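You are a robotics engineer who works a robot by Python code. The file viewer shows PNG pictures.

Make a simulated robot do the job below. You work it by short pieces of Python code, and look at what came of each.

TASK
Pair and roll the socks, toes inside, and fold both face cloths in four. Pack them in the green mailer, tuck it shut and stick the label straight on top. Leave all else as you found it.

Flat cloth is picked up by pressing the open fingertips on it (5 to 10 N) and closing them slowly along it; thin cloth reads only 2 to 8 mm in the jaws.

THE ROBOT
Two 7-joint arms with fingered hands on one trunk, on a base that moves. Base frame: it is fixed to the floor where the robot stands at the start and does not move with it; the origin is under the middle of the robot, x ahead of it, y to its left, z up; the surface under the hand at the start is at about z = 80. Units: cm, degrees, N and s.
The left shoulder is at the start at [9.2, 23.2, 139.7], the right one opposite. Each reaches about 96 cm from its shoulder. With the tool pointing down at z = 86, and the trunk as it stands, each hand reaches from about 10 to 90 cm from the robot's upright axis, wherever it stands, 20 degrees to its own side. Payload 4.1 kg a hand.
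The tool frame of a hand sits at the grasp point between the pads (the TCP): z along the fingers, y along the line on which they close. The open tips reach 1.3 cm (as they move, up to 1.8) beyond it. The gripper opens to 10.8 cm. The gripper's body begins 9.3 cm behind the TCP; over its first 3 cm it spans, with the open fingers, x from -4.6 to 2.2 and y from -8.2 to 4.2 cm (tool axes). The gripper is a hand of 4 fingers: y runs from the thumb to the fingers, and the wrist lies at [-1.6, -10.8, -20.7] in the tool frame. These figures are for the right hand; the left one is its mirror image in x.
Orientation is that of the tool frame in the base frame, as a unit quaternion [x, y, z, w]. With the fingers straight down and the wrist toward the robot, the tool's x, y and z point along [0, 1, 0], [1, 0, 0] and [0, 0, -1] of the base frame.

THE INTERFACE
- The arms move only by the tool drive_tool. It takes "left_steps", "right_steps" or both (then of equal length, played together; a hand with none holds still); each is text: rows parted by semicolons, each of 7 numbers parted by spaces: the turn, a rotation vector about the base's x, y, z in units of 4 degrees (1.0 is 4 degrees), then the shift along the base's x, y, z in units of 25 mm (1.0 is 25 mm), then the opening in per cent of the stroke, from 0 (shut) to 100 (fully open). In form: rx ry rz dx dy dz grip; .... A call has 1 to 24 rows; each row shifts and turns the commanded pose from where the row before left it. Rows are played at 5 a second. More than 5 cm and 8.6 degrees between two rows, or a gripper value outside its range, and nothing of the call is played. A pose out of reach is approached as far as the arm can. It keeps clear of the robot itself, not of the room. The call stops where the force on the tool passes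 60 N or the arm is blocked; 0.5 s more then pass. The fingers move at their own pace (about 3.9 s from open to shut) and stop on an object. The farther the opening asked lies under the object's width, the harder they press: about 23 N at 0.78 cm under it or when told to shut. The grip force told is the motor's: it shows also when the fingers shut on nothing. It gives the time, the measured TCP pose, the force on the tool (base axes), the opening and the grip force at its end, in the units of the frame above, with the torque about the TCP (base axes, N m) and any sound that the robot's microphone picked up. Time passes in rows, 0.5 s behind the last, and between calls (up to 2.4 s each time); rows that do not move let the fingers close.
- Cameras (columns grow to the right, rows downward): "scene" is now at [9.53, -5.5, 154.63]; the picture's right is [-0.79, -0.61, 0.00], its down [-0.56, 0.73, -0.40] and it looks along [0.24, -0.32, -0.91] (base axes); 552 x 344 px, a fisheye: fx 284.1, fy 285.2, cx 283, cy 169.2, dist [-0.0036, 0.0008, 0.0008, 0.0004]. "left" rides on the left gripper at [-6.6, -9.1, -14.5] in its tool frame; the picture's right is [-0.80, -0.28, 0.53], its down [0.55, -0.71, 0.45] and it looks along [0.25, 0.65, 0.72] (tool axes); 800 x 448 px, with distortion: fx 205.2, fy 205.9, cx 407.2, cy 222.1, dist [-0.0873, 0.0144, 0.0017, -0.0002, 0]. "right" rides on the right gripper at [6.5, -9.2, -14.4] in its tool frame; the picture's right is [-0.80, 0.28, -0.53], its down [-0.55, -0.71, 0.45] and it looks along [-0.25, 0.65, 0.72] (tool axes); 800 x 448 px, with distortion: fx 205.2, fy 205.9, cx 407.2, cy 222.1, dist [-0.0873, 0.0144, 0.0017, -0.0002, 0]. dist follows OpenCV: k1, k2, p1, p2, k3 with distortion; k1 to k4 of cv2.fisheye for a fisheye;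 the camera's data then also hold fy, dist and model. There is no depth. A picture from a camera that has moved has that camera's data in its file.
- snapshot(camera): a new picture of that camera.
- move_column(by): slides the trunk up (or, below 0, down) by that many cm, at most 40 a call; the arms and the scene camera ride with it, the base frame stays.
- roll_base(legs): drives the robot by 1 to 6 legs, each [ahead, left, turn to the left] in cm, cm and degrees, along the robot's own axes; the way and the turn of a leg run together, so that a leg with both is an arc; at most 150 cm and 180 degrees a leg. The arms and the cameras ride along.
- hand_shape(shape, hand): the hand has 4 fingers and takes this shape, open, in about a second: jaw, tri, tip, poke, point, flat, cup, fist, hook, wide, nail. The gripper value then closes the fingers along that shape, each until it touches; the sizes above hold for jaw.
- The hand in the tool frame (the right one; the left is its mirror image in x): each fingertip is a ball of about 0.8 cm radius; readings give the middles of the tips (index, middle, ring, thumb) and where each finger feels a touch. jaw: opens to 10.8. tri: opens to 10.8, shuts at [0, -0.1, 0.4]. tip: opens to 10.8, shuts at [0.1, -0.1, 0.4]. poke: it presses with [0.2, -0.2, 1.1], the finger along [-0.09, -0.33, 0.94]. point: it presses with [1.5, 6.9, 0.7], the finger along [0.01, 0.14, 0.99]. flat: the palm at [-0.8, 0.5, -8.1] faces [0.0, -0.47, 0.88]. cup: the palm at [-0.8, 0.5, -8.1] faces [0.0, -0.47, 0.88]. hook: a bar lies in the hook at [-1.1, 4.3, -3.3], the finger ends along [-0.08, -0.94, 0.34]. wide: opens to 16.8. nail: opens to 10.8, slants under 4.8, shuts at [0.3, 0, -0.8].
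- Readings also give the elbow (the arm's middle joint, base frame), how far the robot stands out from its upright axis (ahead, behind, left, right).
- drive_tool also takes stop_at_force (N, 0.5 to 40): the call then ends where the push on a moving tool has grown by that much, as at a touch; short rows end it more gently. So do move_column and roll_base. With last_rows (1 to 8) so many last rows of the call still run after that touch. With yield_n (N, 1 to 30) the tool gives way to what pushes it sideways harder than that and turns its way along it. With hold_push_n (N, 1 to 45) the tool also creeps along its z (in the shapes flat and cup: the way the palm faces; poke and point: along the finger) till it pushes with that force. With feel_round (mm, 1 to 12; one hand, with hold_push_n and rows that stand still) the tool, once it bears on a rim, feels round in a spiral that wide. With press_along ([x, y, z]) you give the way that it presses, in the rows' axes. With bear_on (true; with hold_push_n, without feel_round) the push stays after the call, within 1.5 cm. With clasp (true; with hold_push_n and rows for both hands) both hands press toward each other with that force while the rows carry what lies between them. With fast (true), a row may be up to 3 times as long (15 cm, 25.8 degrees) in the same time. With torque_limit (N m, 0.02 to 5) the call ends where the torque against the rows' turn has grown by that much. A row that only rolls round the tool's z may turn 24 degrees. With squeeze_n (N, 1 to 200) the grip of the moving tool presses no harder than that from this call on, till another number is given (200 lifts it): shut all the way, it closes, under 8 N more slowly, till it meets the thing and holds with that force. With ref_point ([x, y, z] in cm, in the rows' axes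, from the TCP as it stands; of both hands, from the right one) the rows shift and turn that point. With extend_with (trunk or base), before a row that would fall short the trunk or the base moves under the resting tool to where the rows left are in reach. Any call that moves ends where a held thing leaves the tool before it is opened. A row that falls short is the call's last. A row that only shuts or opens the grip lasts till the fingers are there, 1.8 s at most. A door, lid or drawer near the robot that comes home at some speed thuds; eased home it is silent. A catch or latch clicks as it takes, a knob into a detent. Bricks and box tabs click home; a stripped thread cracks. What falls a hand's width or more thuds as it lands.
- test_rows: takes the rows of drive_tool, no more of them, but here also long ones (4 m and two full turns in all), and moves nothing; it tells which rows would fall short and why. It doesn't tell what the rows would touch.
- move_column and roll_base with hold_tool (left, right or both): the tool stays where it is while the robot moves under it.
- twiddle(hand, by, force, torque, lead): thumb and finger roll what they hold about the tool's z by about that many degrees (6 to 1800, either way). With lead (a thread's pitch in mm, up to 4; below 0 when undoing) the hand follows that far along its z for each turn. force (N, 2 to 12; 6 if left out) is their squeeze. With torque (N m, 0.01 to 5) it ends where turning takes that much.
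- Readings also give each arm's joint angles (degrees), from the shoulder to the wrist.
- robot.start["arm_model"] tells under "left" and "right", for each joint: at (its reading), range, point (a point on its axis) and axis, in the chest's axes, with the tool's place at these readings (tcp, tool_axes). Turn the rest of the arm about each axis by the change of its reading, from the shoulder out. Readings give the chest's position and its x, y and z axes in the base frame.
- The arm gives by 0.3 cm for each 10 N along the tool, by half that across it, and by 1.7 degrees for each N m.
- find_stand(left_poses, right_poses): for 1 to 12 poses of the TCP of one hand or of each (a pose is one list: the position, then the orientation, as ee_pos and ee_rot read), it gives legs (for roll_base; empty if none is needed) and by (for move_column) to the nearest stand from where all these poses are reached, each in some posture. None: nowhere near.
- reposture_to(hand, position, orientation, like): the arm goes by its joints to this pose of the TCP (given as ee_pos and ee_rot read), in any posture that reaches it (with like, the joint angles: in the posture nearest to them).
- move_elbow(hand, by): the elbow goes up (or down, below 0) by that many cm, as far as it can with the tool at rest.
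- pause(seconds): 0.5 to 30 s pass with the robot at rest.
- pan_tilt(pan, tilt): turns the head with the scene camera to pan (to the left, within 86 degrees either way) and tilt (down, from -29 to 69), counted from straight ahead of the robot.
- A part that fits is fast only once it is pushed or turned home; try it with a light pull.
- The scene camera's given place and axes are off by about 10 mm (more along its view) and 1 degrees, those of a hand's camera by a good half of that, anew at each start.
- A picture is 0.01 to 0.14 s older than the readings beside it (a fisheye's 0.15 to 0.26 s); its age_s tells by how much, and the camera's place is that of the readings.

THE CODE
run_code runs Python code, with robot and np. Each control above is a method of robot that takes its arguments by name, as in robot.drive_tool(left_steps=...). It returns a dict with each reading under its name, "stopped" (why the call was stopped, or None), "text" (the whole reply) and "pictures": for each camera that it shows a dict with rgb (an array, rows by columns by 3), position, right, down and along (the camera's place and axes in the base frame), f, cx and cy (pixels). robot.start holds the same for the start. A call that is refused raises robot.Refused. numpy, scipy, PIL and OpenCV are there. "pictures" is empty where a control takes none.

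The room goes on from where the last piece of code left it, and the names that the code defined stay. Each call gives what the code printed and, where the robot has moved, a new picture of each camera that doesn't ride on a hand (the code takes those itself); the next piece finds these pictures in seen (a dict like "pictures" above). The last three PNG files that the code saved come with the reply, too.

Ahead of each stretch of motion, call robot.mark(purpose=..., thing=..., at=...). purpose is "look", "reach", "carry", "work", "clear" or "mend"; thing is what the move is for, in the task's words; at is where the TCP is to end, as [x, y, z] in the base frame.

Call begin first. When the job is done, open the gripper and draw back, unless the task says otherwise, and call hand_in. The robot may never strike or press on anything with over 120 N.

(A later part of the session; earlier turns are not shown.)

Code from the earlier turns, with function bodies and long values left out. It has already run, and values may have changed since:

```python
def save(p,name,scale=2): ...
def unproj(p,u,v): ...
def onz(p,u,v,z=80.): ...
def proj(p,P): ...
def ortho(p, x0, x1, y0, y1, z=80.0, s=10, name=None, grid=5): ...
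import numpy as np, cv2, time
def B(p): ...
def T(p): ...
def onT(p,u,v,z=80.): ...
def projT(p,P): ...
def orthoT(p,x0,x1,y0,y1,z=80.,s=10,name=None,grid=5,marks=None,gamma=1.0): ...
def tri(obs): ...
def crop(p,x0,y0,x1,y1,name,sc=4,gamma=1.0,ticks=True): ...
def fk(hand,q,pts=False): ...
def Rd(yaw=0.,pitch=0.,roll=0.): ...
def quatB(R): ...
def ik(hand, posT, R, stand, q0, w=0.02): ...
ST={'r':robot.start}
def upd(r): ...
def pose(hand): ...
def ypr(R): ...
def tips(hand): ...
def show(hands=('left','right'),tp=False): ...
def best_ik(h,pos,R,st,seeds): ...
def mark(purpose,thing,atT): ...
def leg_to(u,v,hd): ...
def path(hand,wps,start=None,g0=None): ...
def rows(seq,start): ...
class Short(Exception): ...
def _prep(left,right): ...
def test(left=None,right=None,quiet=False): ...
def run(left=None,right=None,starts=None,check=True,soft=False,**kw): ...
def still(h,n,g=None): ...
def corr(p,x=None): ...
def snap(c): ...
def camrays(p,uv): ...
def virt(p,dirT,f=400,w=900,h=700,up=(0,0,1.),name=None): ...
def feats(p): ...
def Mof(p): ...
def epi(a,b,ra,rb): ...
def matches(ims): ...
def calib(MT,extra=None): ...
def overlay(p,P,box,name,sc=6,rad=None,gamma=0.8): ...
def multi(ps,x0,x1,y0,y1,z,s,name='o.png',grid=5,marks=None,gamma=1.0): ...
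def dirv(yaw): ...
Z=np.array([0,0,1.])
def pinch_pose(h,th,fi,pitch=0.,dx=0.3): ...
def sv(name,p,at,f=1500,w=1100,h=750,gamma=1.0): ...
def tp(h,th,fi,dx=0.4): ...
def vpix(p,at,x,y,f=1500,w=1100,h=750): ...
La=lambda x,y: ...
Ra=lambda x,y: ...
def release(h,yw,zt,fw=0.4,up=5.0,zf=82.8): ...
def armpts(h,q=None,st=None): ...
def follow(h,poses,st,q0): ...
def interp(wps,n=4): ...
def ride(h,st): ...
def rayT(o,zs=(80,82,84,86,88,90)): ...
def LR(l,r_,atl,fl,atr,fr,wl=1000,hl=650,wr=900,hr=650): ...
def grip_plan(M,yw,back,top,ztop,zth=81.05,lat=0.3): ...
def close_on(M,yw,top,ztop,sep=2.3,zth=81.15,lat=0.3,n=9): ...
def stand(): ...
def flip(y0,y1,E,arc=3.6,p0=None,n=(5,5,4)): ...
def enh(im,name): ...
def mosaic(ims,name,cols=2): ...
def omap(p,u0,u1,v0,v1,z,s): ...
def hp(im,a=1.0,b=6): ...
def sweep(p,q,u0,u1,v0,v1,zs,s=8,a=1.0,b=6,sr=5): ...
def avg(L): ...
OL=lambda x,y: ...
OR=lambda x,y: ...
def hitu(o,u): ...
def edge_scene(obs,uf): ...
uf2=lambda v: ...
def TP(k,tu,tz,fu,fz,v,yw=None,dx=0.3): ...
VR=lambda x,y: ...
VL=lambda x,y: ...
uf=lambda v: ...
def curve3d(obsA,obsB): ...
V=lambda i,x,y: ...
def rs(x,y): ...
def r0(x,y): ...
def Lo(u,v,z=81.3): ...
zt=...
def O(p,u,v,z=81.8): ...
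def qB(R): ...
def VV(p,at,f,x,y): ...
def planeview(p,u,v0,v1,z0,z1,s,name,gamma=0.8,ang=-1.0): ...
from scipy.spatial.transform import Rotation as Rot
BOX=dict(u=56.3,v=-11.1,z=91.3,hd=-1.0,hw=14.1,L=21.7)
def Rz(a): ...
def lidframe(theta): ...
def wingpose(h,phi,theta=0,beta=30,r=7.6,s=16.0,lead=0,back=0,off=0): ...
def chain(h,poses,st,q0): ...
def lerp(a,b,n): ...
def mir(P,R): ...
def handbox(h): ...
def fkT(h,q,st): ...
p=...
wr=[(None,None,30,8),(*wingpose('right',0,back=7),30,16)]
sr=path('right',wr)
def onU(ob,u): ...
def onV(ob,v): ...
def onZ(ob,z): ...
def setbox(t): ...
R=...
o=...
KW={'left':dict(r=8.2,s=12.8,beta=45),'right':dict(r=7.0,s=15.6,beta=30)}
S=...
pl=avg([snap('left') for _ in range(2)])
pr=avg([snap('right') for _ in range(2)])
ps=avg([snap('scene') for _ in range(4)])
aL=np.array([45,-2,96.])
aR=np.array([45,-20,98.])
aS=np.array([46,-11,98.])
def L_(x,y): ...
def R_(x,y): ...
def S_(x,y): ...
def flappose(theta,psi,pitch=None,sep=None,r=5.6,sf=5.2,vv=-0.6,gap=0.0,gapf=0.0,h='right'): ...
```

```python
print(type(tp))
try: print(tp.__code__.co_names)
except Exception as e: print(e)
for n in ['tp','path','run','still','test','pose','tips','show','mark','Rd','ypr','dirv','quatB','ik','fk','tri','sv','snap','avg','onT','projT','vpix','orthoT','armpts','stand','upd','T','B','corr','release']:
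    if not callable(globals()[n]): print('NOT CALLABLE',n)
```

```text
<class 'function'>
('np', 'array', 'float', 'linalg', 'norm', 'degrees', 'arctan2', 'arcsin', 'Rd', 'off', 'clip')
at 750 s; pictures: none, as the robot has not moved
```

```python
def tp(h,th,fi,dx=0.3):
    th=np.array(th,float); fi=np.array(fi,float); D=fi-th; s=np.linalg.norm(D)
    R=Rd(np.degrees(np.arctan2(D[1],D[0])),np.degrees(np.arcsin(D[2]/s)),0)
    o=np.array([-dx if h=='right' else dx,0,0.37])
    return (th+fi)/2-R@o,R,float(np.clip((s-1.45)/0.108,0,100))
print(tp('right',[41.8,18.0,82.2],np.array([41.8,18.0,82.2])+dirv(8)*4.3,0.3)[::2])
for psi,pt,sp in [(0,-8,8.4),(30,0,8.4),(60,6,8.4),(85,10,8.4)]:
    x=flappose(43,psi,pt,sp); print(psi,x[0].round(1),ypr(x[1]).round(0),round(x[2]),np.round(x[3],1))
for th_,psi in [(43,85),(43,110),(60,110),(72,110)]:
    x=flappose(th_,psi,r=5.2); print(th_,psi,x[0].round(1),ypr(x[1]).round(0),round(x[2]))
p,R=pose('right')[:2]; zt=R[:,2]
P1=flappose(43,0,-8,8.4,r=6.0,gap=1.6)
wr=[(p+np.array([0,-0.2,0]),R,22,3),(p-zt*6+np.array([0,-1.5,0]),R,26,3),
    (np.array([33.5,-35.0,108.0]),Rot.from_matrix([R,P1[1]]).mean(weights=[0.62,0.38]).as_matrix(),40,5),
    (np.array([39.0,-31.0,118.0]),Rot.from_matrix([R,P1[1]]).mean(weights=[0.3,0.7]).as_matrix(),55,6),
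    (P1[0]+np.array([-0.5,-5,2.5]),P1[1],P1[2],5),(P1[0],P1[1],P1[2],2)]
sr=path('right',wr); print(len(sr),test(right=sr))
o=chain('right',[(x[0],x[1]) for x in sr]+[flappose(43,psi,pt,sp)[:2] for psi,pt,sp in [(0,-8,8.4),(30,0,8.4),(60,6,8.4),(85,10,8.4)]]+[flappose(t_,110,r=5.2)[:2] for t_ in (43,52,60,66,72)],stand(),ST['r']['right_joint angles'])
for i in (5,10,16,21,23,25,27,28,30,32): print(o[i][0].round(0),round(o[i][1],2),armpts('right',o[i][0])[0][3:].round(0).tolist())
def boxdist(W,theta=43):
    H,es,nl,ev=lidframe(theta); D=W-H; s_=D@es; v_=D@ev; n_=D@nl
    return np.sqrt(np.maximum(0,s_-29.7)**2+np.maximum(0,-s_)**2+np.maximum(0,np.abs(v_)-14.2)**2+n_**2).min()
def handpts(h,g):
    w=0.054*g+0.75; sx=1 if h=='right' else -1; pts=[]
    for t in np.linspace(0,1,6):
        for x in (0.9,-1,-2.8): pts.append((sx*x*(1+0.3*t),w+(4.0-w)*t+1.5*np.sin(np.pi*t),0.4-9.5*t))
        pts.append((0,-w+(-6.0+w)*t-1.0*np.sin(np.pi*t),0.3-10*t))
    return np.array(pts)
print([round(boxdist(handpts('right',x[2])@x[1].T+x[0]),1) for x in sr])
```

```text
(array([43.89, 18.6 , 82.57]), 26.388888888888918)
0 [ 42.2 -11.  111.4] [-2. -8.  0.] 64 [-0.9  6.2]
30 [ 40.2 -10.9 109.8] [-2. -0.  0.] 64 [-0.4  4.2]
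60 [ 39.5 -10.9 107.4] [-2.  6.  0.] 64 [-1.4  2.3]
85 [ 40.2 -10.9 105.3] [-2. 10.  0.] 64 [-3.1  1.5]
43 85 [ 40.9 -11.  104.5] [-2. -5.  0.] 69
43 110 [ 41.5 -11.  103.6] [-2.  8.  0.] 56
60 110 [ 38.5 -10.9  98.9] [-1. 25.  0.] 56
72 110 [ 37.3 -10.9  95.2] [-2. 37.  0.] 56
TEST(24 of 24 rows): right hand would fall short: row 10, 11, 12, 13, 14, 15, 16, 17, 18, 19, 20, 21 (row 10: joint 4 at its end (1 is at the shoulder); short by 0.4 cm and 1.0 degrees; another posture of the arm reaches the last pose; with extend_with the robot looks for a place from which the rows are in reach)
24 False
[  48.   56. -128.  128.  -70.  -77.   45.] 0.0 [[26.0, -62.0, 124.0], [24.0, -55.0, 115.0], [14.0, -35.0, 108.0], [19.0, -32.0, 107.0]]
[  65.   71. -145.  142.  -61.  -84.   77.] 2.21 [[25.0, -66.0, 136.0], [22.0, -60.0, 127.0], [15.0, -40.0, 118.0], [20.0, -39.0, 116.0]]
[ 120.   64. -145.  142.   24.  -47.  108.] 8.7 [[29.0, -56.0, 160.0], [33.0, -50.0, 151.0], [37.0, -32.0, 136.0], [40.0, -32.0, 132.0]]
[ 133.   34. -142.  142.   42.  -41.  151.] 0.0 [[33.0, -35.0, 167.0], [35.0, -30.0, 157.0], [35.0, -17.0, 137.0], [37.0, -18.0, 133.0]]
[ 131.   25. -137.  136.   47.  -42.  153.] 0.0 [[35.0, -29.0, 165.0], [36.0, -25.0, 155.0], [35.0, -12.0, 135.0], [38.0, -13.0, 130.0]]
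[ 125.   20. -136.  141.   36.  -59.  167.] 0.0 [[37.0, -27.0, 161.0], [36.0, -23.0, 150.0], [29.0, -12.0, 131.0], [33.0, -12.0, 126.0]]
[ 112.   15. -135.  140.   30.  -82.  170.] 0.0 [[41.0, -26.0, 151.0], [38.0, -23.0, 141.0], [26.0, -12.0, 124.0], [30.0, -12.0, 120.0]]
[ 110.   16. -136.  136.   29.  -78.  168.] 0.0 [[41.0, -27.0, 150.0], [38.0, -24.0, 140.0], [28.0, -12.0, 123.0], [32.0, -12.0, 119.0]]
[  90.    6. -138.  133.   21. -112.  170.] 0.0 [[42.0, -26.0, 135.0], [36.0, -23.0, 126.0], [20.0, -12.0, 113.0], [25.0, -12.0, 111.0]]
[  85.    1. -144.  123.   18. -113.  170.] 2.82 [[41.0, -24.0, 131.0], [36.0, -21.0, 121.0], [20.0, -12.0, 107.0], [25.0, -12.0, 105.0]]
[np.float64(3.9), np.float64(3.9), np.float64(3.8), np.float64(4.8), np.float64(5.7), np.float64(6.6), np.float64(5.4), np.float64(4.5), np.float64(3.7), np.float64(4.7), np.float64(5.6), np.float64(4.2), np.float64(4.7), np.float64(6.1), np.float64(7.2), np.float64(8.4), np.float64(8.9), np.float64(6.1), np.float64(4.2), np.float64(3.9), np.float64(3.9), np.float64(4.0), np.float64(3.3), np.float64(2.6)]
at 750 s; pictures: scene
```

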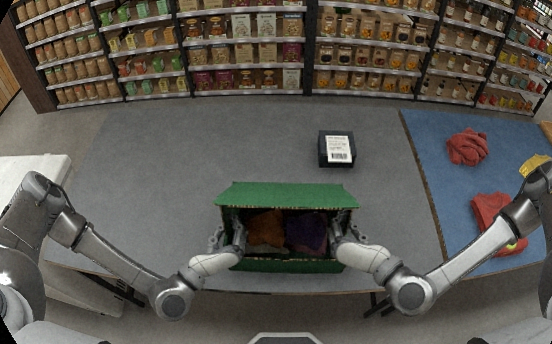

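```python
def flapseq(vv):
    P1=flappose(43,0,-8,8.4,r=6.0,gap=1.6,vv=vv)
    p,R=pose('right')[:2]; zt=R[:,2]
    wr=[(p+np.array([0,-0.2,0]),R,22,3),(p-zt*5.5+np.array([0,-1.5,0]),R,26,3),
    (np.array([35.5,-35.5,106.5]),Rot.from_matrix([R,P1[1]]).mean(weights=[0.62,0.38]).as_matrix(),40,5),
    (np.array([42.5,-32.0,116.0]),Rot.from_matrix([R,P1[1]]).mean(weights=[0.28,0.72]).as_matrix(),55,6),
    (P1[0]+np.array([0.5,-4,2.0]),P1[1],P1[2],5),(P1[0],P1[1],P1[2],2)]
    return path('right',wr),[flappose(43,psi,pt,sp,vv=vv)[:2] for psi,pt,sp in [(0,-8,8.4),(30,0,8.4),(60,6,8.4),(85,10,8.4)]]+[flappose(t_,110,r=5.2,vv=vv)[:2] for t_ in (43,52,60,66,72)]
for su,sz in [(-11,138),(-14,138),(-12,142)]:
  for vv in (-0.6,-5):
    st=(su,-10.6,0,sz); sr,rest=flapseq(vv)
    qr=ik('right',*pose('right')[:2],st,ST['r']['right_joint angles'])[0]
    o=chain('right',[(x[0],x[1]) for x in sr]+rest,st,qr)
    print(st,vv,'err',round(max(x[1] for x in o),2),'q4max',round(max(x[0][3] for x in o)),[o[i][0].round(0).tolist() for i in (16,23,27,32)])
  ql=ik('left',*pose('left')[:2],st,ST['r']['left_joint angles'])
  print('   left hold',ql[0].round(0),round(ql[1],2),'backstop',ik('left',np.array([57.8,-10.5,88]),Rd(-90,0,0),st,np.array([70,30,-120,70,-20,20,70.]))[:2])
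print([round(boxdist(handpts('right',x[2])@x[1].T+x[0]),1) for x in sr])
```

```text
(-11, -10.6, 0, 138) -0.6 err 0.75 q4max 142 [[117.0, 65.0, -143.0, 141.0, 21.0, -53.0, 111.0], [116.0, 34.0, -124.0, 126.0, 57.0, -52.0, 130.0], [104.0, 25.0, -130.0, 131.0, 28.0, -78.0, 154.0], [85.0, 3.0, -145.0, 117.0, 16.0, -113.0, 170.0]]
(-11, -10.6, 0, 138) -5 err 0.75 q4max 142 [[117.0, 65.0, -143.0, 141.0, 21.0, -53.0, 111.0], [116.0, 40.0, -127.0, 130.0, 52.0, -51.0, 129.0], [101.0, 31.0, -133.0, 134.0, 22.0, -79.0, 152.0], [80.0, 13.0, -145.0, 119.0, 5.0, -113.0, 165.0]]
   left hold [  53.   47. -122.   98.  -75.  -71.   61.] 0.0 backstop (array([  71.12,   15.87, -121.27,   33.61,   -4.65,   44.58,   78.04]), np.float64(0.0016750064964606436))
(-14, -10.6, 0, 138) -0.6 err 0.0 q4max 141 [[86.0, 72.0, -102.0, 138.0, 33.0, -67.0, 85.0], [90.0, 40.0, -94.0, 121.0, 56.0, -77.0, 109.0], [81.0, 34.0, -107.0, 126.0, 23.0, -89.0, 126.0], [66.0, 19.0, -126.0, 109.0, -10.0, -109.0, 140.0]]
(-14, -10.6, 0, 138) -5 err 0.0 q4max 141 [[86.0, 72.0, -102.0, 138.0, 33.0, -67.0, 85.0], [89.0, 47.0, -95.0, 125.0, 54.0, -75.0, 107.0], [78.0, 41.0, -107.0, 129.0, 19.0, -88.0, 123.0], [62.0, 26.0, -124.0, 112.0, -18.0, -107.0, 136.0]]
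   left hold [  55.   47. -121.   95.  -74.  -68.   64.] 0.0 backstop (array([  69.62,    6.9 , -145.  ,   14.97,   22.03,   55.25,   73.43]), np.float64(0.48649052396884657))
(-12, -10.6, 0, 142) -0.6 err 0.0 q4max 140 [[78.0, 71.0, -102.0, 139.0, 25.0, -69.0, 88.0], [83.0, 39.0, -93.0, 122.0, 49.0, -80.0, 110.0], [74.0, 32.0, -107.0, 124.0, 17.0, -92.0, 125.0], [60.0, 18.0, -126.0, 104.0, -15.0, -109.0, 138.0]]
(-12, -10.6, 0, 142) -5 err 0.0 q4max 140 [[78.0, 71.0, -102.0, 139.0, 25.0, -69.0, 88.0], [82.0, 45.0, -94.0, 126.0, 48.0, -78.0, 109.0], [71.0, 39.0, -107.0, 128.0, 12.0, -90.0, 123.0], [56.0, 25.0, -124.0, 107.0, -22.0, -107.0, 135.0]]
   left hold [  51.   43. -122.   89.  -76.  -71.   66.] 0.0 backstop (array([  66.22,    5.93, -145.  ,   15.16,   22.7 ,   52.36,   70.73]), np.float64(0.5111645890466621))
[np.float64(3.9), np.float64(3.9), np.float64(3.8), np.float64(4.7), np.float64(5.5), np.float64(6.4), np.float64(5.2), np.float64(4.2), np.float64(3.6), np.float64(4.7), np.float64(5.6), np.float64(4.2), np.float64(5.2), np.float64(7.3), np.float64(8.5), np.float64(9.8), np.float64(9.7), np.float64(7.3), np.float64(5.4), np.float64(4.5), np.float64(4.4), np.float64(4.4), np.float64(3.5), np.float64(2.6)]
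at 750 s; pictures: none, as the robot has not moved
```

```python
mark('reach','mailer flap',flappose(43,0,-8,8.4,r=6.0)[0])
upd(robot.roll_base(legs=[[-10.3,0.0,0.0]],hold_tool='both')); show()
sr,rest=flapseq(-0.6)
ok=test(right=sr); print(ok)
if ok:
    run(right=sr,soft=True); show()
pl=avg([snap('left') for _ in range(2)]); pr=avg([snap('right') for _ in range(2)]); ps=avg([snap('scene') for _ in range(3)])
aL=np.array([42,-8,102.]); aR=np.array([40,-13,106.]); aS=np.array([44,-11,100.])
sv('l1.png',pl,aL,f=480,gamma=0.8)
sv('r1.png',pr,aR,f=480,gamma=0.8)
sv('s1.png',ps,aS,f=1100,gamma=0.8)
```

```text
t 753.9 stopped None stand [-14.23 -10.57  -0.1  137.82]
  left [41.14  3.23 95.51] ypr [-69.2  20.1  85.7] F [-2.  -1.1  1.8] w 0.22 gf 9.1 q [  55.   48. -120.   96.  -75.  -68.   64.]
  right [ 39.32 -24.07  98.41] ypr [ 80.7   5.7 -71.1] F [-3.7 -2.5  2.2] w 0.58 gf 8.0 q [  60.   54. -121.  111.  -61.  -61.   60.]
   * left_touch: [[-0.78, 0.19, 0.37], [1.05, 0.2, 0.36], [2.82, 0.0, 0.17], [-0.03, -0.14, 0.33]]
   * right_touch: [[0.93, 0.22, 0.33], [-0.84, 0.13, 0.31], [-2.75, 0.1, 0.07], [0.06, -0.1, 0.19]]
TEST(24 of 24 rows): every row is in reach
True
Traceback (most recent call last):
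  File "code231", line 6, in <module>
    run(right=sr,soft=True); show()
    ~~~^^^^^^^^^^^^^^^^^^^^
Refused: row 12 steps farther than a row can; nothing moved
at 754 s; pictures: scene
```

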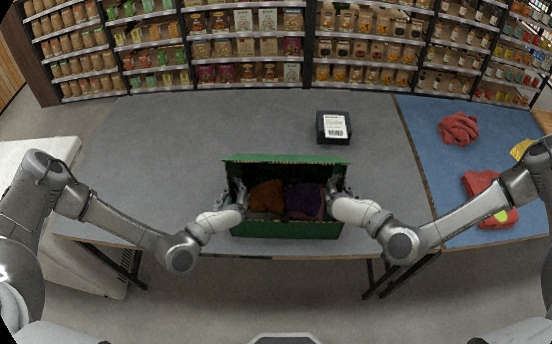

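```python
P1=flappose(43,0,-8,8.4,r=6.0,gap=1.6)
p,R=pose('right')[:2]; zt=R[:,2]
from scipy.spatial.transform import Slerp
SL=Slerp([0,1],Rot.from_matrix([R,P1[1]])); print(np.degrees(Rot.from_matrix(P1[1]@R.T).magnitude()))
wr=[(p+np.array([0,-0.2,0]),R,22,3),(p-zt*5.5+np.array([0,-1.5,0]),SL(0.03).as_matrix(),26,3),
    (np.array([35.5,-35.5,106.5]),SL(0.36).as_matrix(),40,6),
    (np.array([42.5,-32.0,116.0]),SL(0.7).as_matrix(),55,6),
    (P1[0]+np.array([0.5,-4,2.0]),P1[1],P1[2],6),(P1[0],P1[1],P1[2],2)]
sr=path('right',wr)
print([round(boxdist(handpts('right',x[2])@x[1].T+x[0]),1) for x in sr])
run(right=sr[:3],soft=True)
run(right=sr[3:],soft=True); show()
pl=avg([snap('left') for _ in range(2)]); pr=avg([snap('right') for _ in range(2)]); ps=avg([snap('scene') for _ in range(3)])
aL=np.array([42,-8,102.]); aR=np.array([40,-13,106.]); aS=np.array([44,-11,100.])
sv('l1.png',pl,aL,f=480,gamma=0.8)
sv('r1.png',pr,aR,f=480,gamma=0.8)
sv('s1.png',ps,aS,f=1100,gamma=0.8)
```

```text
111.45006820000216
[np.float64(4.1), np.float64(4.1), np.float64(4.1), np.float64(4.9), np.float64(5.7), np.float64(6.5), np.float64(5.4), np.float64(4.6), np.float64(3.6), np.float64(3.7), np.float64(4.7), np.float64(5.3), np.float64(4.3), np.float64(5.0), np.float64(7.0), np.float64(8.3), np.float64(9.6), np.float64(10.1), np.float64(7.5), np.float64(5.3), np.float64(4.4), np.float64(4.4), np.float64(4.4), np.float64(4.4), np.float64(3.5), np.float64(2.6)]
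t 761.4 stopped None stand [-14.18 -10.51  -0.1  138.19]
  left [41.13  3.28 95.56] ypr [-68.1  21.1  85.6] F [-1.  -0.2  3.7] w 0.4 gf 8.7 q [  55.   47. -120.   95.  -75.  -69.   64.]
  right [ 43.07 -10.9  112.77] ypr [-1.3 -8.  -0.1] F [ 0.3  0.7 -2.5] w 6.91 gf 0.0 q [ 89.  40. -92. 121.  56. -79. 108.]
   * left_touch: [[-0.87, 0.17, 0.34], [0.99, 0.1, 0.37], [2.59, 0.13, 0.04], [-0.08, -0.08, 0.25]]
   * right joints allow a turn about the tool's z of: [120.0, -250.0]
at 761 s; pictures: scene, l1.png, r1.png, s1.png
```

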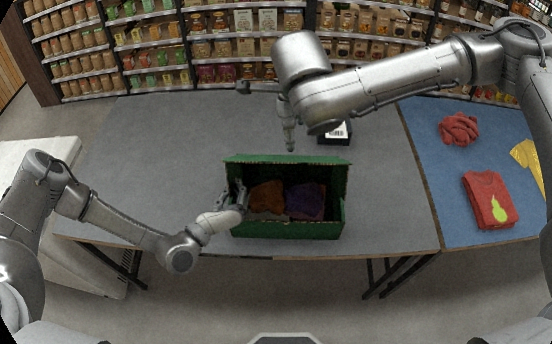

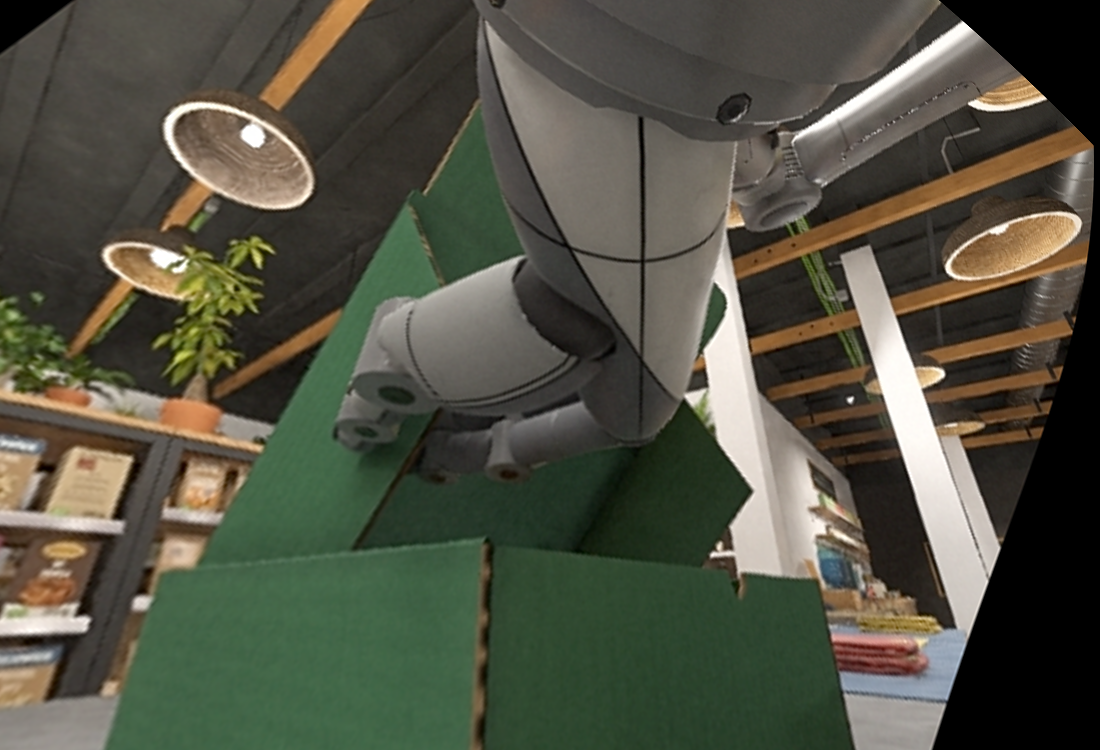

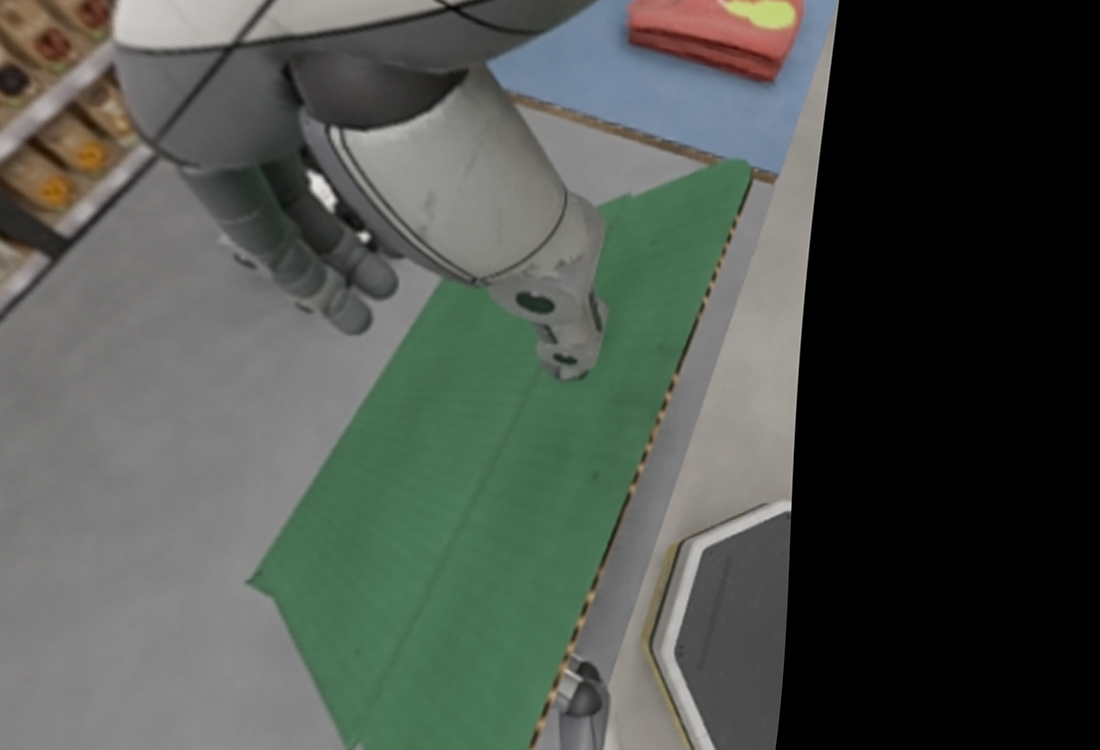

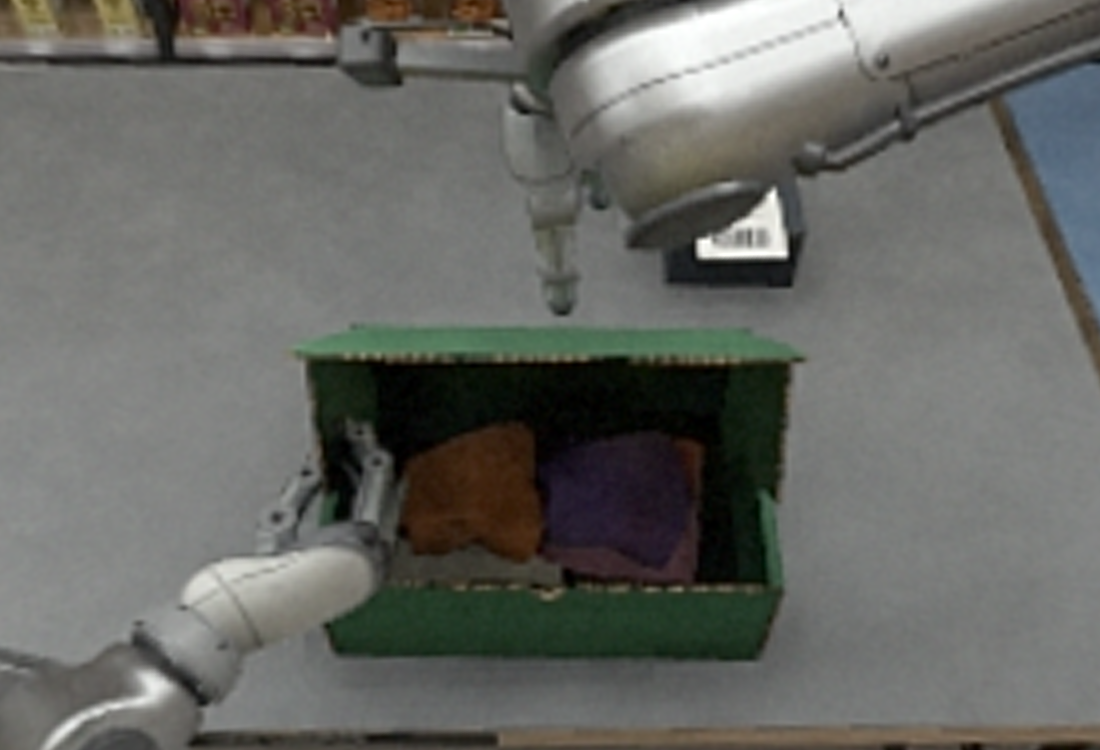

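```python
BOX.update(u=55.5)
W=[]
for psi in (-6,2,10,18,26,34,42,50,58,66,73,80,85,88):
    t=max(psi,0)/88; x=flappose(43,psi,-8+16*t,8.4,r=6.1-0.4*t); W.append((x[0],x[1],x[2],1))
sr=path('right',W); print(test(right=sr))
mark('work','mailer flap',sr[-1][0])
run(right=sr,soft=True); show(); print(tips('right'))
pl=avg([snap('left') for _ in range(2)]); pr=avg([snap('right') for _ in range(2)]); ps=avg([snap('scene') for _ in range(3)])
aL=np.array([42,-8,100.]); aR=np.array([40,-13,100.]); aS=np.array([44,-11,100.])
sv('l1.png',pl,aL,f=480,gamma=0.8)
sv('r1.png',pr,aR,f=400,gamma=0.8)
sv('s1.png',ps,aS,f=1100,gamma=0.8)
```

```text
TEST(14 of 14 rows): every row is in reach
True
t 764.6 stopped None stand [-14.18 -10.47  -0.1  137.8 ]
  left [41.14  3.29 95.4 ] ypr [-70.5  18.7  85.5] F [-1.4 -1.5  1.7] w 0.37 gf 8.9 q [  55.   48. -120.   96.  -75.  -68.   64.]
  right [ 39.96 -10.87 105.13] ypr [-1.4  7.4  0.1] F [-0.8 -1.   6.6] w 6.75 gf 0.1 q [  80.   34. -104.  126.   26.  -89.  124.]
   * left_touch: [[-0.85, 0.1, 0.31], [1.0, 0.18, 0.41], [2.67, 0.32, 0.1], [-0.1, -0.07, 0.2]]
   * right_touch: [-, -, -, [-0.07, -4.68, 1.24]]
   * right joints allow a turn about the tool's z of: [60.0, -250.0]
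[[ 44.18 -10.08 105.24]
 [ 44.16 -11.99 105.34]
 [ 44.1  -13.74 105.71]
 [ 35.85 -11.2  104.23]]
at 766 s; pictures: scene, l1.png, r1.png, s1.png
```

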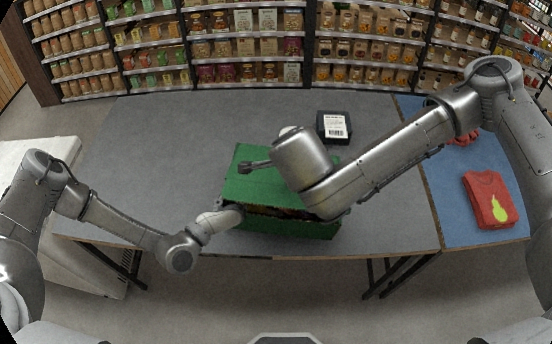

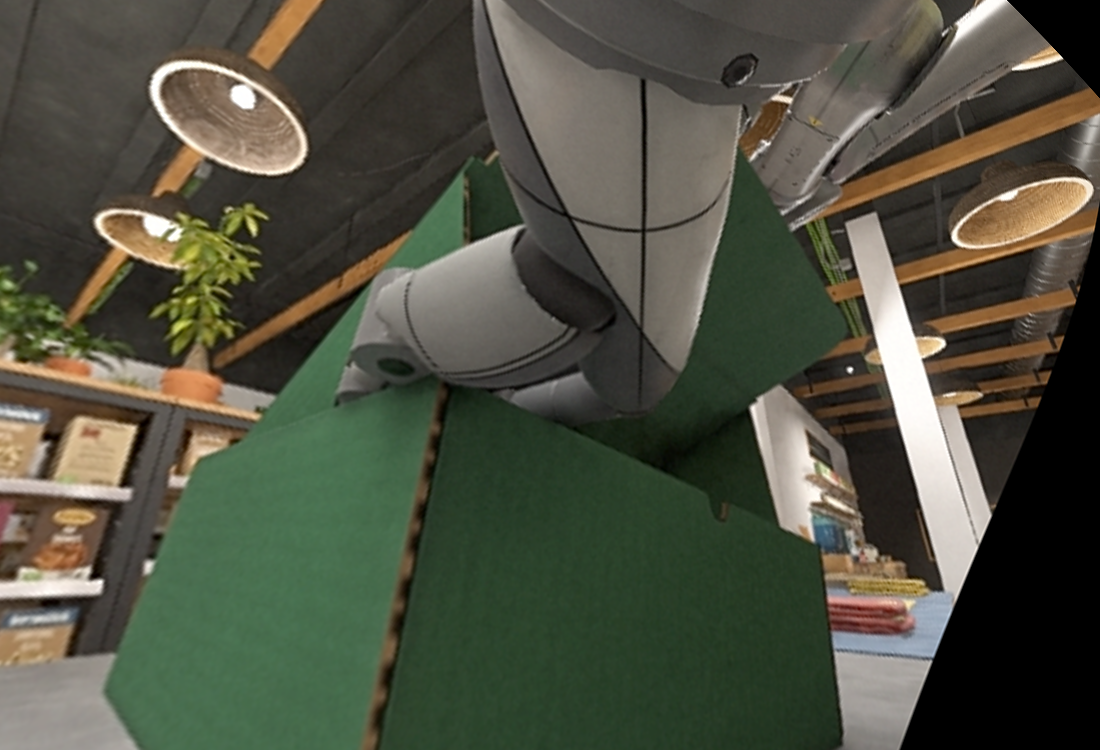

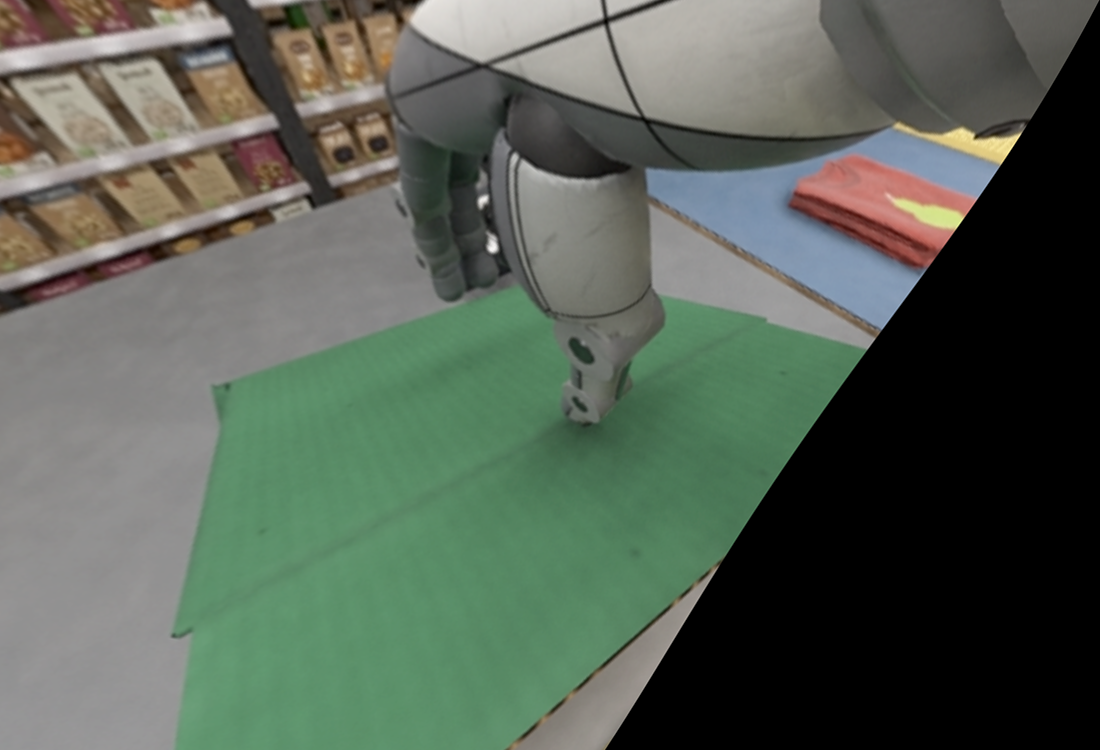

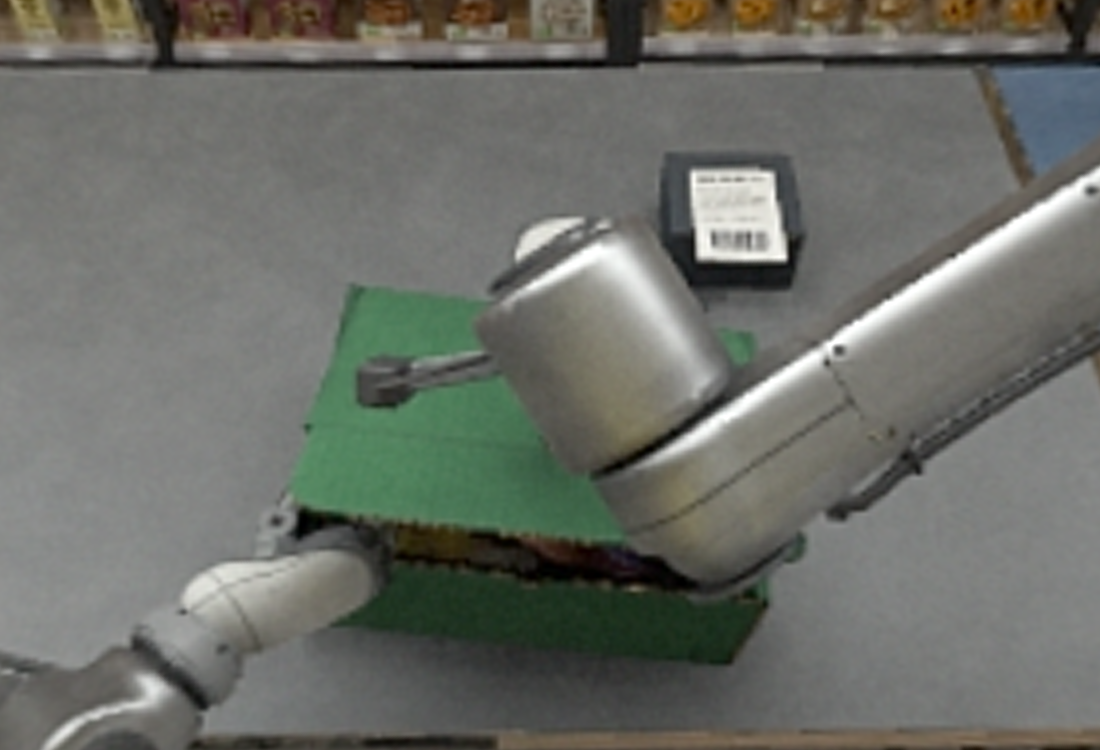

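```python
def L_(x,y): return vpix(pl,aL,x,y,f=480)
def R_(x,y): return vpix(pr,aR,x,y,f=400)
def S_(x,y): return vpix(ps,aS,x,y,f=1100)
print('crease L',tri([L_(473,160),R_(176,634),S_(305,427)]))
print('hinge L',tri([L_(200,460),R_(213,385),S_(351,287)]))
print('FR top',tri([L_(819,546),S_(770,601)]),'flap tip R',tri([L_(846,335),S_(803,545)]))
print('FL top',onV(L_(446,386),4.0),'BL bottom',onV(L_(105,692),5.5))
print(ST['r']['left_torque'],ST['r']['right_torque'],ST['r']['right_fingertips'])
```

```text
crease L (array([ 37.02,   3.44, 104.31]), [0.04, 0.13, 0.11])
hinge L (array([57.05,  3.9 , 94.94]), [0.06, 0.17, 0.11])
FR top (array([ 32.31, -25.1 ,  90.68]), [0.03, 0.03]) flap tip R (array([ 28.09, -24.09, 104.8 ]), [0.23, 0.23])
FL top [36.84  4.   94.72] BL bottom [55.55  5.5  84.54]
[0.07, 0.18, 0.32] [0.28, 0.38, 0.22] [[0.89, 4.18, 0.43], [-1.02, 4.22, 0.33], [-2.77, 4.25, -0.04], [-0.44, -4.18, 0.37]]
at 766 s; pictures: none, as the robot has not moved
```

```python
pL,RL=pose('left')[:2]; pR,RR=pose('right')[:2]
Rx=Rot.from_euler('x',-3,degrees=True).as_matrix()
sl=path('left',[(pL+np.array([0,0.2,0]),RL,0,3),(pL+np.array([0,0.8,-1.8]),Rx@RL,0,7)])
sr=path('right',[(pR+np.array([0.3,0.2,1.0]),RR,None,3),(pR+np.array([0.6,1.2,1.6]),RR,None,7)])
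print(test(left=sl,right=sr))
mark('mend','green mailer',sl[-1][0])
run(left=sl,right=sr,soft=True); show(); print(tips('right'))
pl=avg([snap('left') for _ in range(2)]); pr=avg([snap('right') for _ in range(2)]); ps=avg([snap('scene') for _ in range(3)])
aL=np.array([42,-8,95.]); aR=np.array([40,-11,100.]); aS=np.array([44,-11,98.])
sv('l1.png',pl,aL,f=400,gamma=0.8)
sv('r1.png',pr,aR,f=400,gamma=0.8)
sv('s1.png',ps,aS,f=1100,gamma=0.8)
```

```text
TEST(10 of 10 rows): every row is in reach
True
t 768.2 stopped None stand [-14.2  -10.46  -0.1  137.81]
  left [41.13  4.09 93.73] ypr [-44.7  45.   83.8] F [-1.9 -1.9  2.3] w 0.3 gf 9.0 q [  53.   47. -120.   91.  -78.  -70.   69.]
  right [ 40.59  -9.76 106.44] ypr [-1.4  7.7 -0. ] F [ 0.3 -1.2 -1.5] w 6.96 gf 0.0 q [  82.   34. -103.  126.   28.  -89.  123.]
   * left_touch: [[-0.76, 0.1, 0.44], [1.03, 0.2, 0.56], [2.68, 0.27, 0.22], [-0.21, -0.23, 0.2]]
   * left joints allow a turn about the tool's z of: [170.0, -120.0]
   * right joints allow a turn about the tool's z of: [60.0, -230.0]
[[ 44.81  -8.98 106.58]
 [ 44.78 -10.89 106.68]
 [ 44.72 -12.63 107.05]
 [ 36.24 -10.12 105.56]]
at 770 s; pictures: scene, l1.png, r1.png, s1.png
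```

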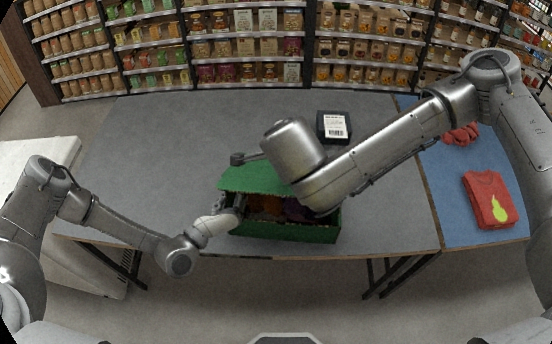

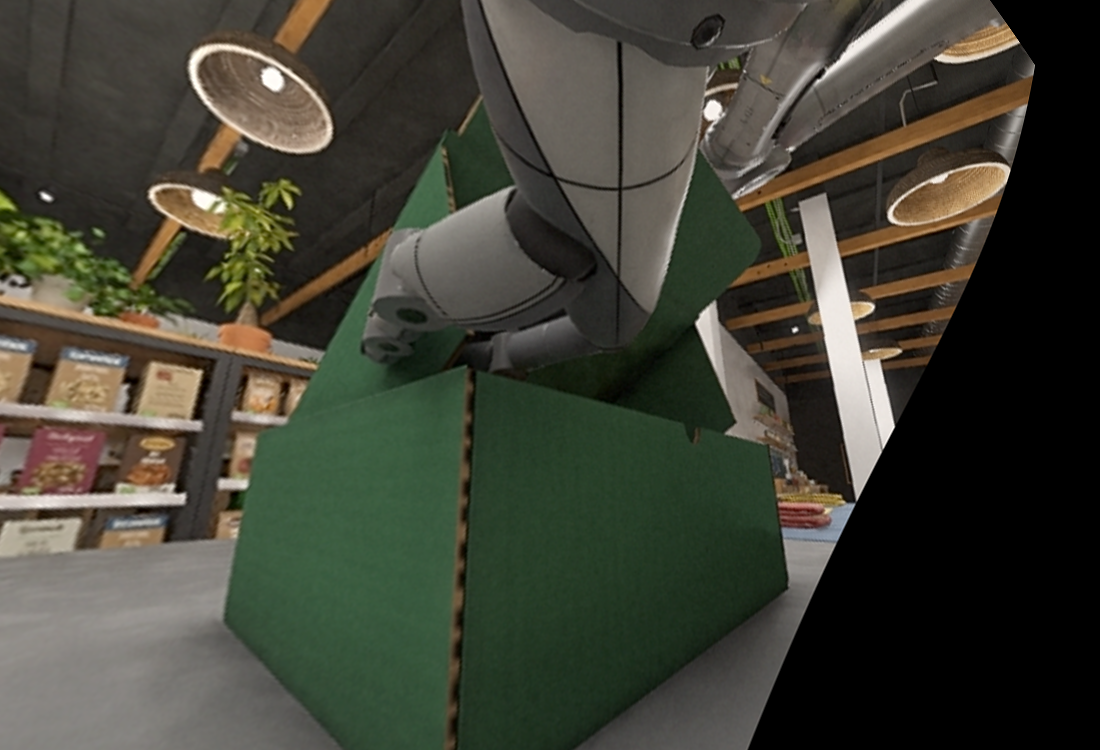

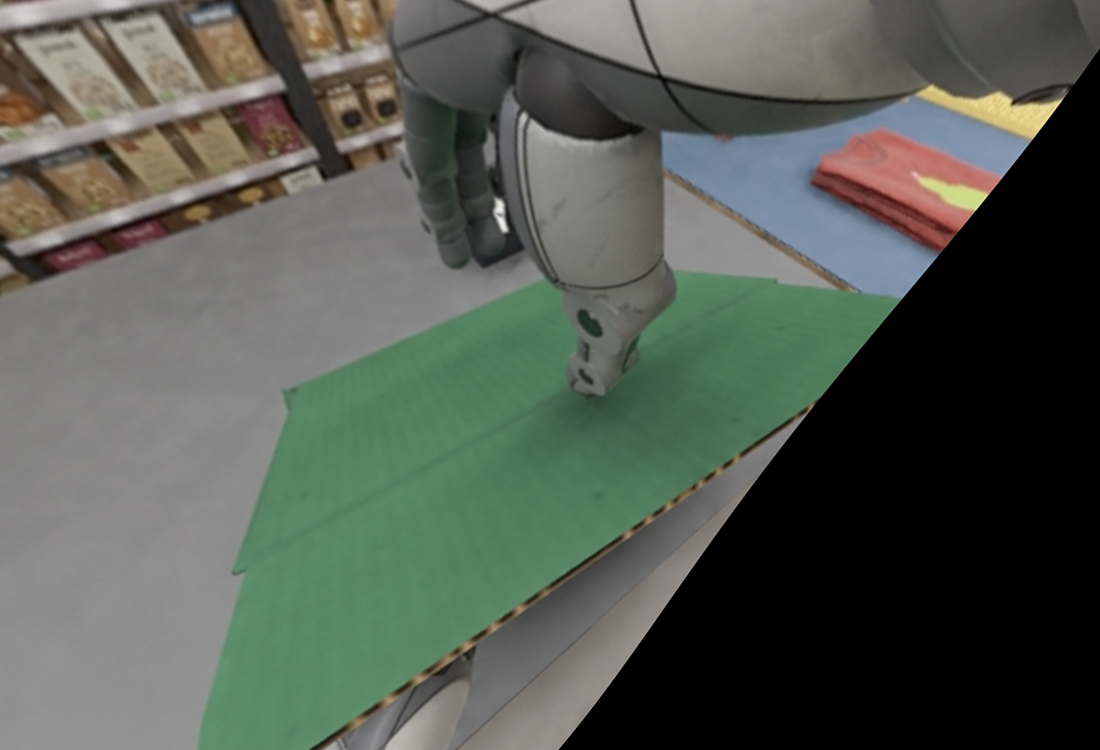

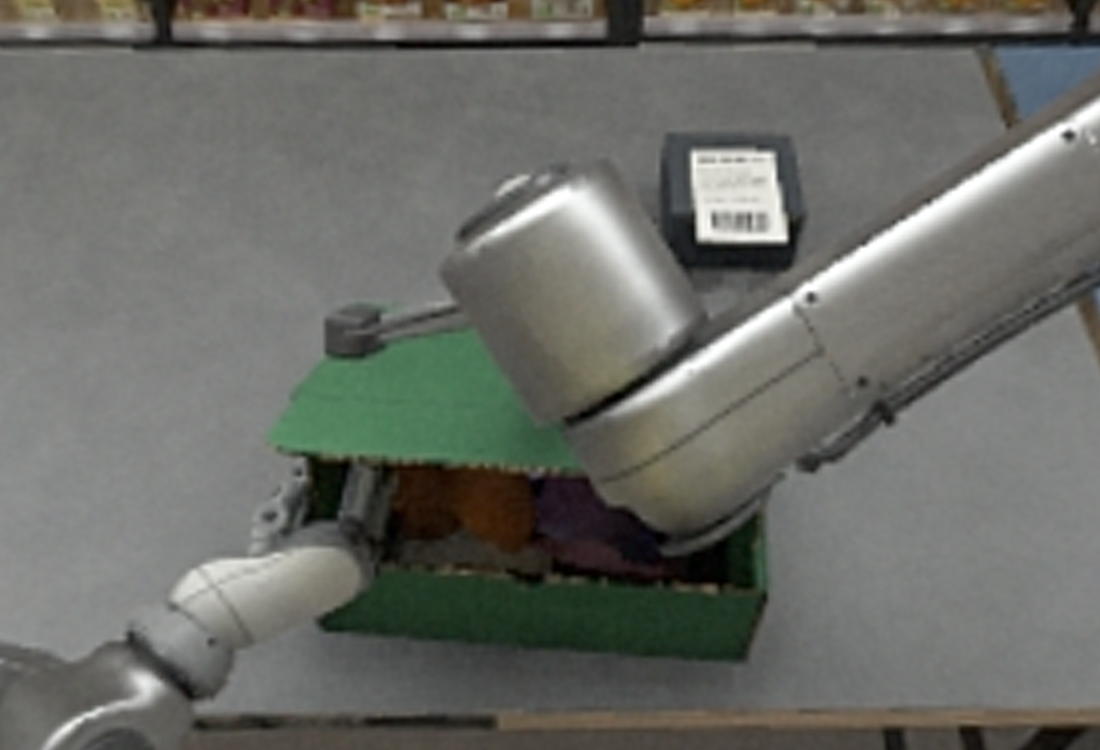

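```python
def L_(x,y): return vpix(pl,aL,x,y,f=400)
def R_(x,y): return vpix(pr,aR,x,y,f=400)
def S_(x,y): return vpix(ps,aS,x,y,f=1100)
print('crease L',tri([L_(449,131),R_(236,573),S_(293,395)]))
print('hinge L',tri([L_(260,433),R_(285,391)]))
print('FR top',tri([L_(769,446),S_(765,592)]),'FR bottom',tri([L_(788,587),S_(746,660)]))
print('notch',tri([L_(693,443),S_(528,581)]))
print('FL bottom',onZ(S_(320,629),80.05),'BL bottom',onZ(L_(224,623),80.05),'FL top',onV(L_(472,369),6.3))
print('crease R',onZ(R_(777,281),103.6))
```

```text
crease L (array([ 38.52,   4.5 , 103.42]), [0.06, 0.18, 0.14])
hinge L (array([56.68,  3.93, 90.87]), [0.03, 0.03])
FR top (array([ 31.47, -24.71,  90.77]), [0.02, 0.02]) FR bottom (array([ 31.53, -25.  ,  79.94]), [0.06, 0.06])
notch (array([33.03, -9.32, 89.88]), [0.02, 0.02])
FL bottom [34.48  6.21 80.05] BL bottom [56.08  4.07 80.05] FL top [34.09  6.3  90.71]
crease R [ 35.45 -23.46 103.6 ]
at 770 s; pictures: none, as the robot has not moved
```

```python
BOX.update(u=55.0,v=-11.4,z=91.2,hd=-5.4,L=21.5)
pL,RL=pose('left')[:2]; zt=RL[:,2]
Rb=Rd(-95,0,15); print(Rb.round(2), ypr(RL))
SL=Slerp([0,1],Rot.from_matrix([RL,Rb]))
sl=path('left',[(pL+np.array([0,0,0.4]),RL,22,4),(pL-zt*4+np.array([0,0.6,1.3]),RL,24,2),(pL-zt*8+np.array([0,3.5,2.0]),RL,24,2),(np.array([35.0,15.0,97.5]),SL(0.15).as_matrix(),20,3),(np.array([42.0,16.0,99.0]),SL(0.4).as_matrix(),15,3)])
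print(test(left=sl))
mark('clear','mailer wings',sl[-1][0])
run(left=sl,soft=True); show()
pl=avg([snap('left') for _ in range(2)]); pr=avg([snap('right') for _ in range(2)]); ps=avg([snap('scene') for _ in range(3)])
aL=np.array([44,-5,94.]); aR=np.array([40,-11,100.]); aS=np.array([44,-11,98.])
sv('l1.png',pl,aL,f=480,gamma=0.8)
sv('s1.png',ps,aS,f=1100,gamma=0.8)
print(tips('right'))
```

```text
[[ 0.96 -0.09  0.26]
 [-0.08 -1.   -0.02]
 [ 0.26  0.   -0.97]] [-44.72  44.97  83.79]
TEST(14 of 14 rows): every row is in reach
True
t 773.4 stopped None stand [-14.16 -10.38  -0.1  137.91]
  left [41.93 15.94 99.01] ypr [-87.6   3.5  57.7] F [-2.1 -1.7  1.1] w 1.63 gf 0.0 q [  71.   71. -124.  104.  -87.  -36.  101.]
  right [ 40.66  -9.71 106.52] ypr [-1.4  7.7 -0. ] F [-0.4  1.  -0.3] w 6.85 gf 0.1 q [  82.   34. -103.  126.   28.  -89.  123.]
   * right_touch: [-, -, -, [-0.18, -4.66, 1.19]]
   * left joints allow a turn about the tool's z of: [50.0, -260.0]
[[ 44.89  -8.93 106.66]
 [ 44.86 -10.84 106.76]
 [ 44.8  -12.59 107.13]
 [ 36.53 -10.01 105.61]]
at 773 s; pictures: scene, l1.png, s1.png
```

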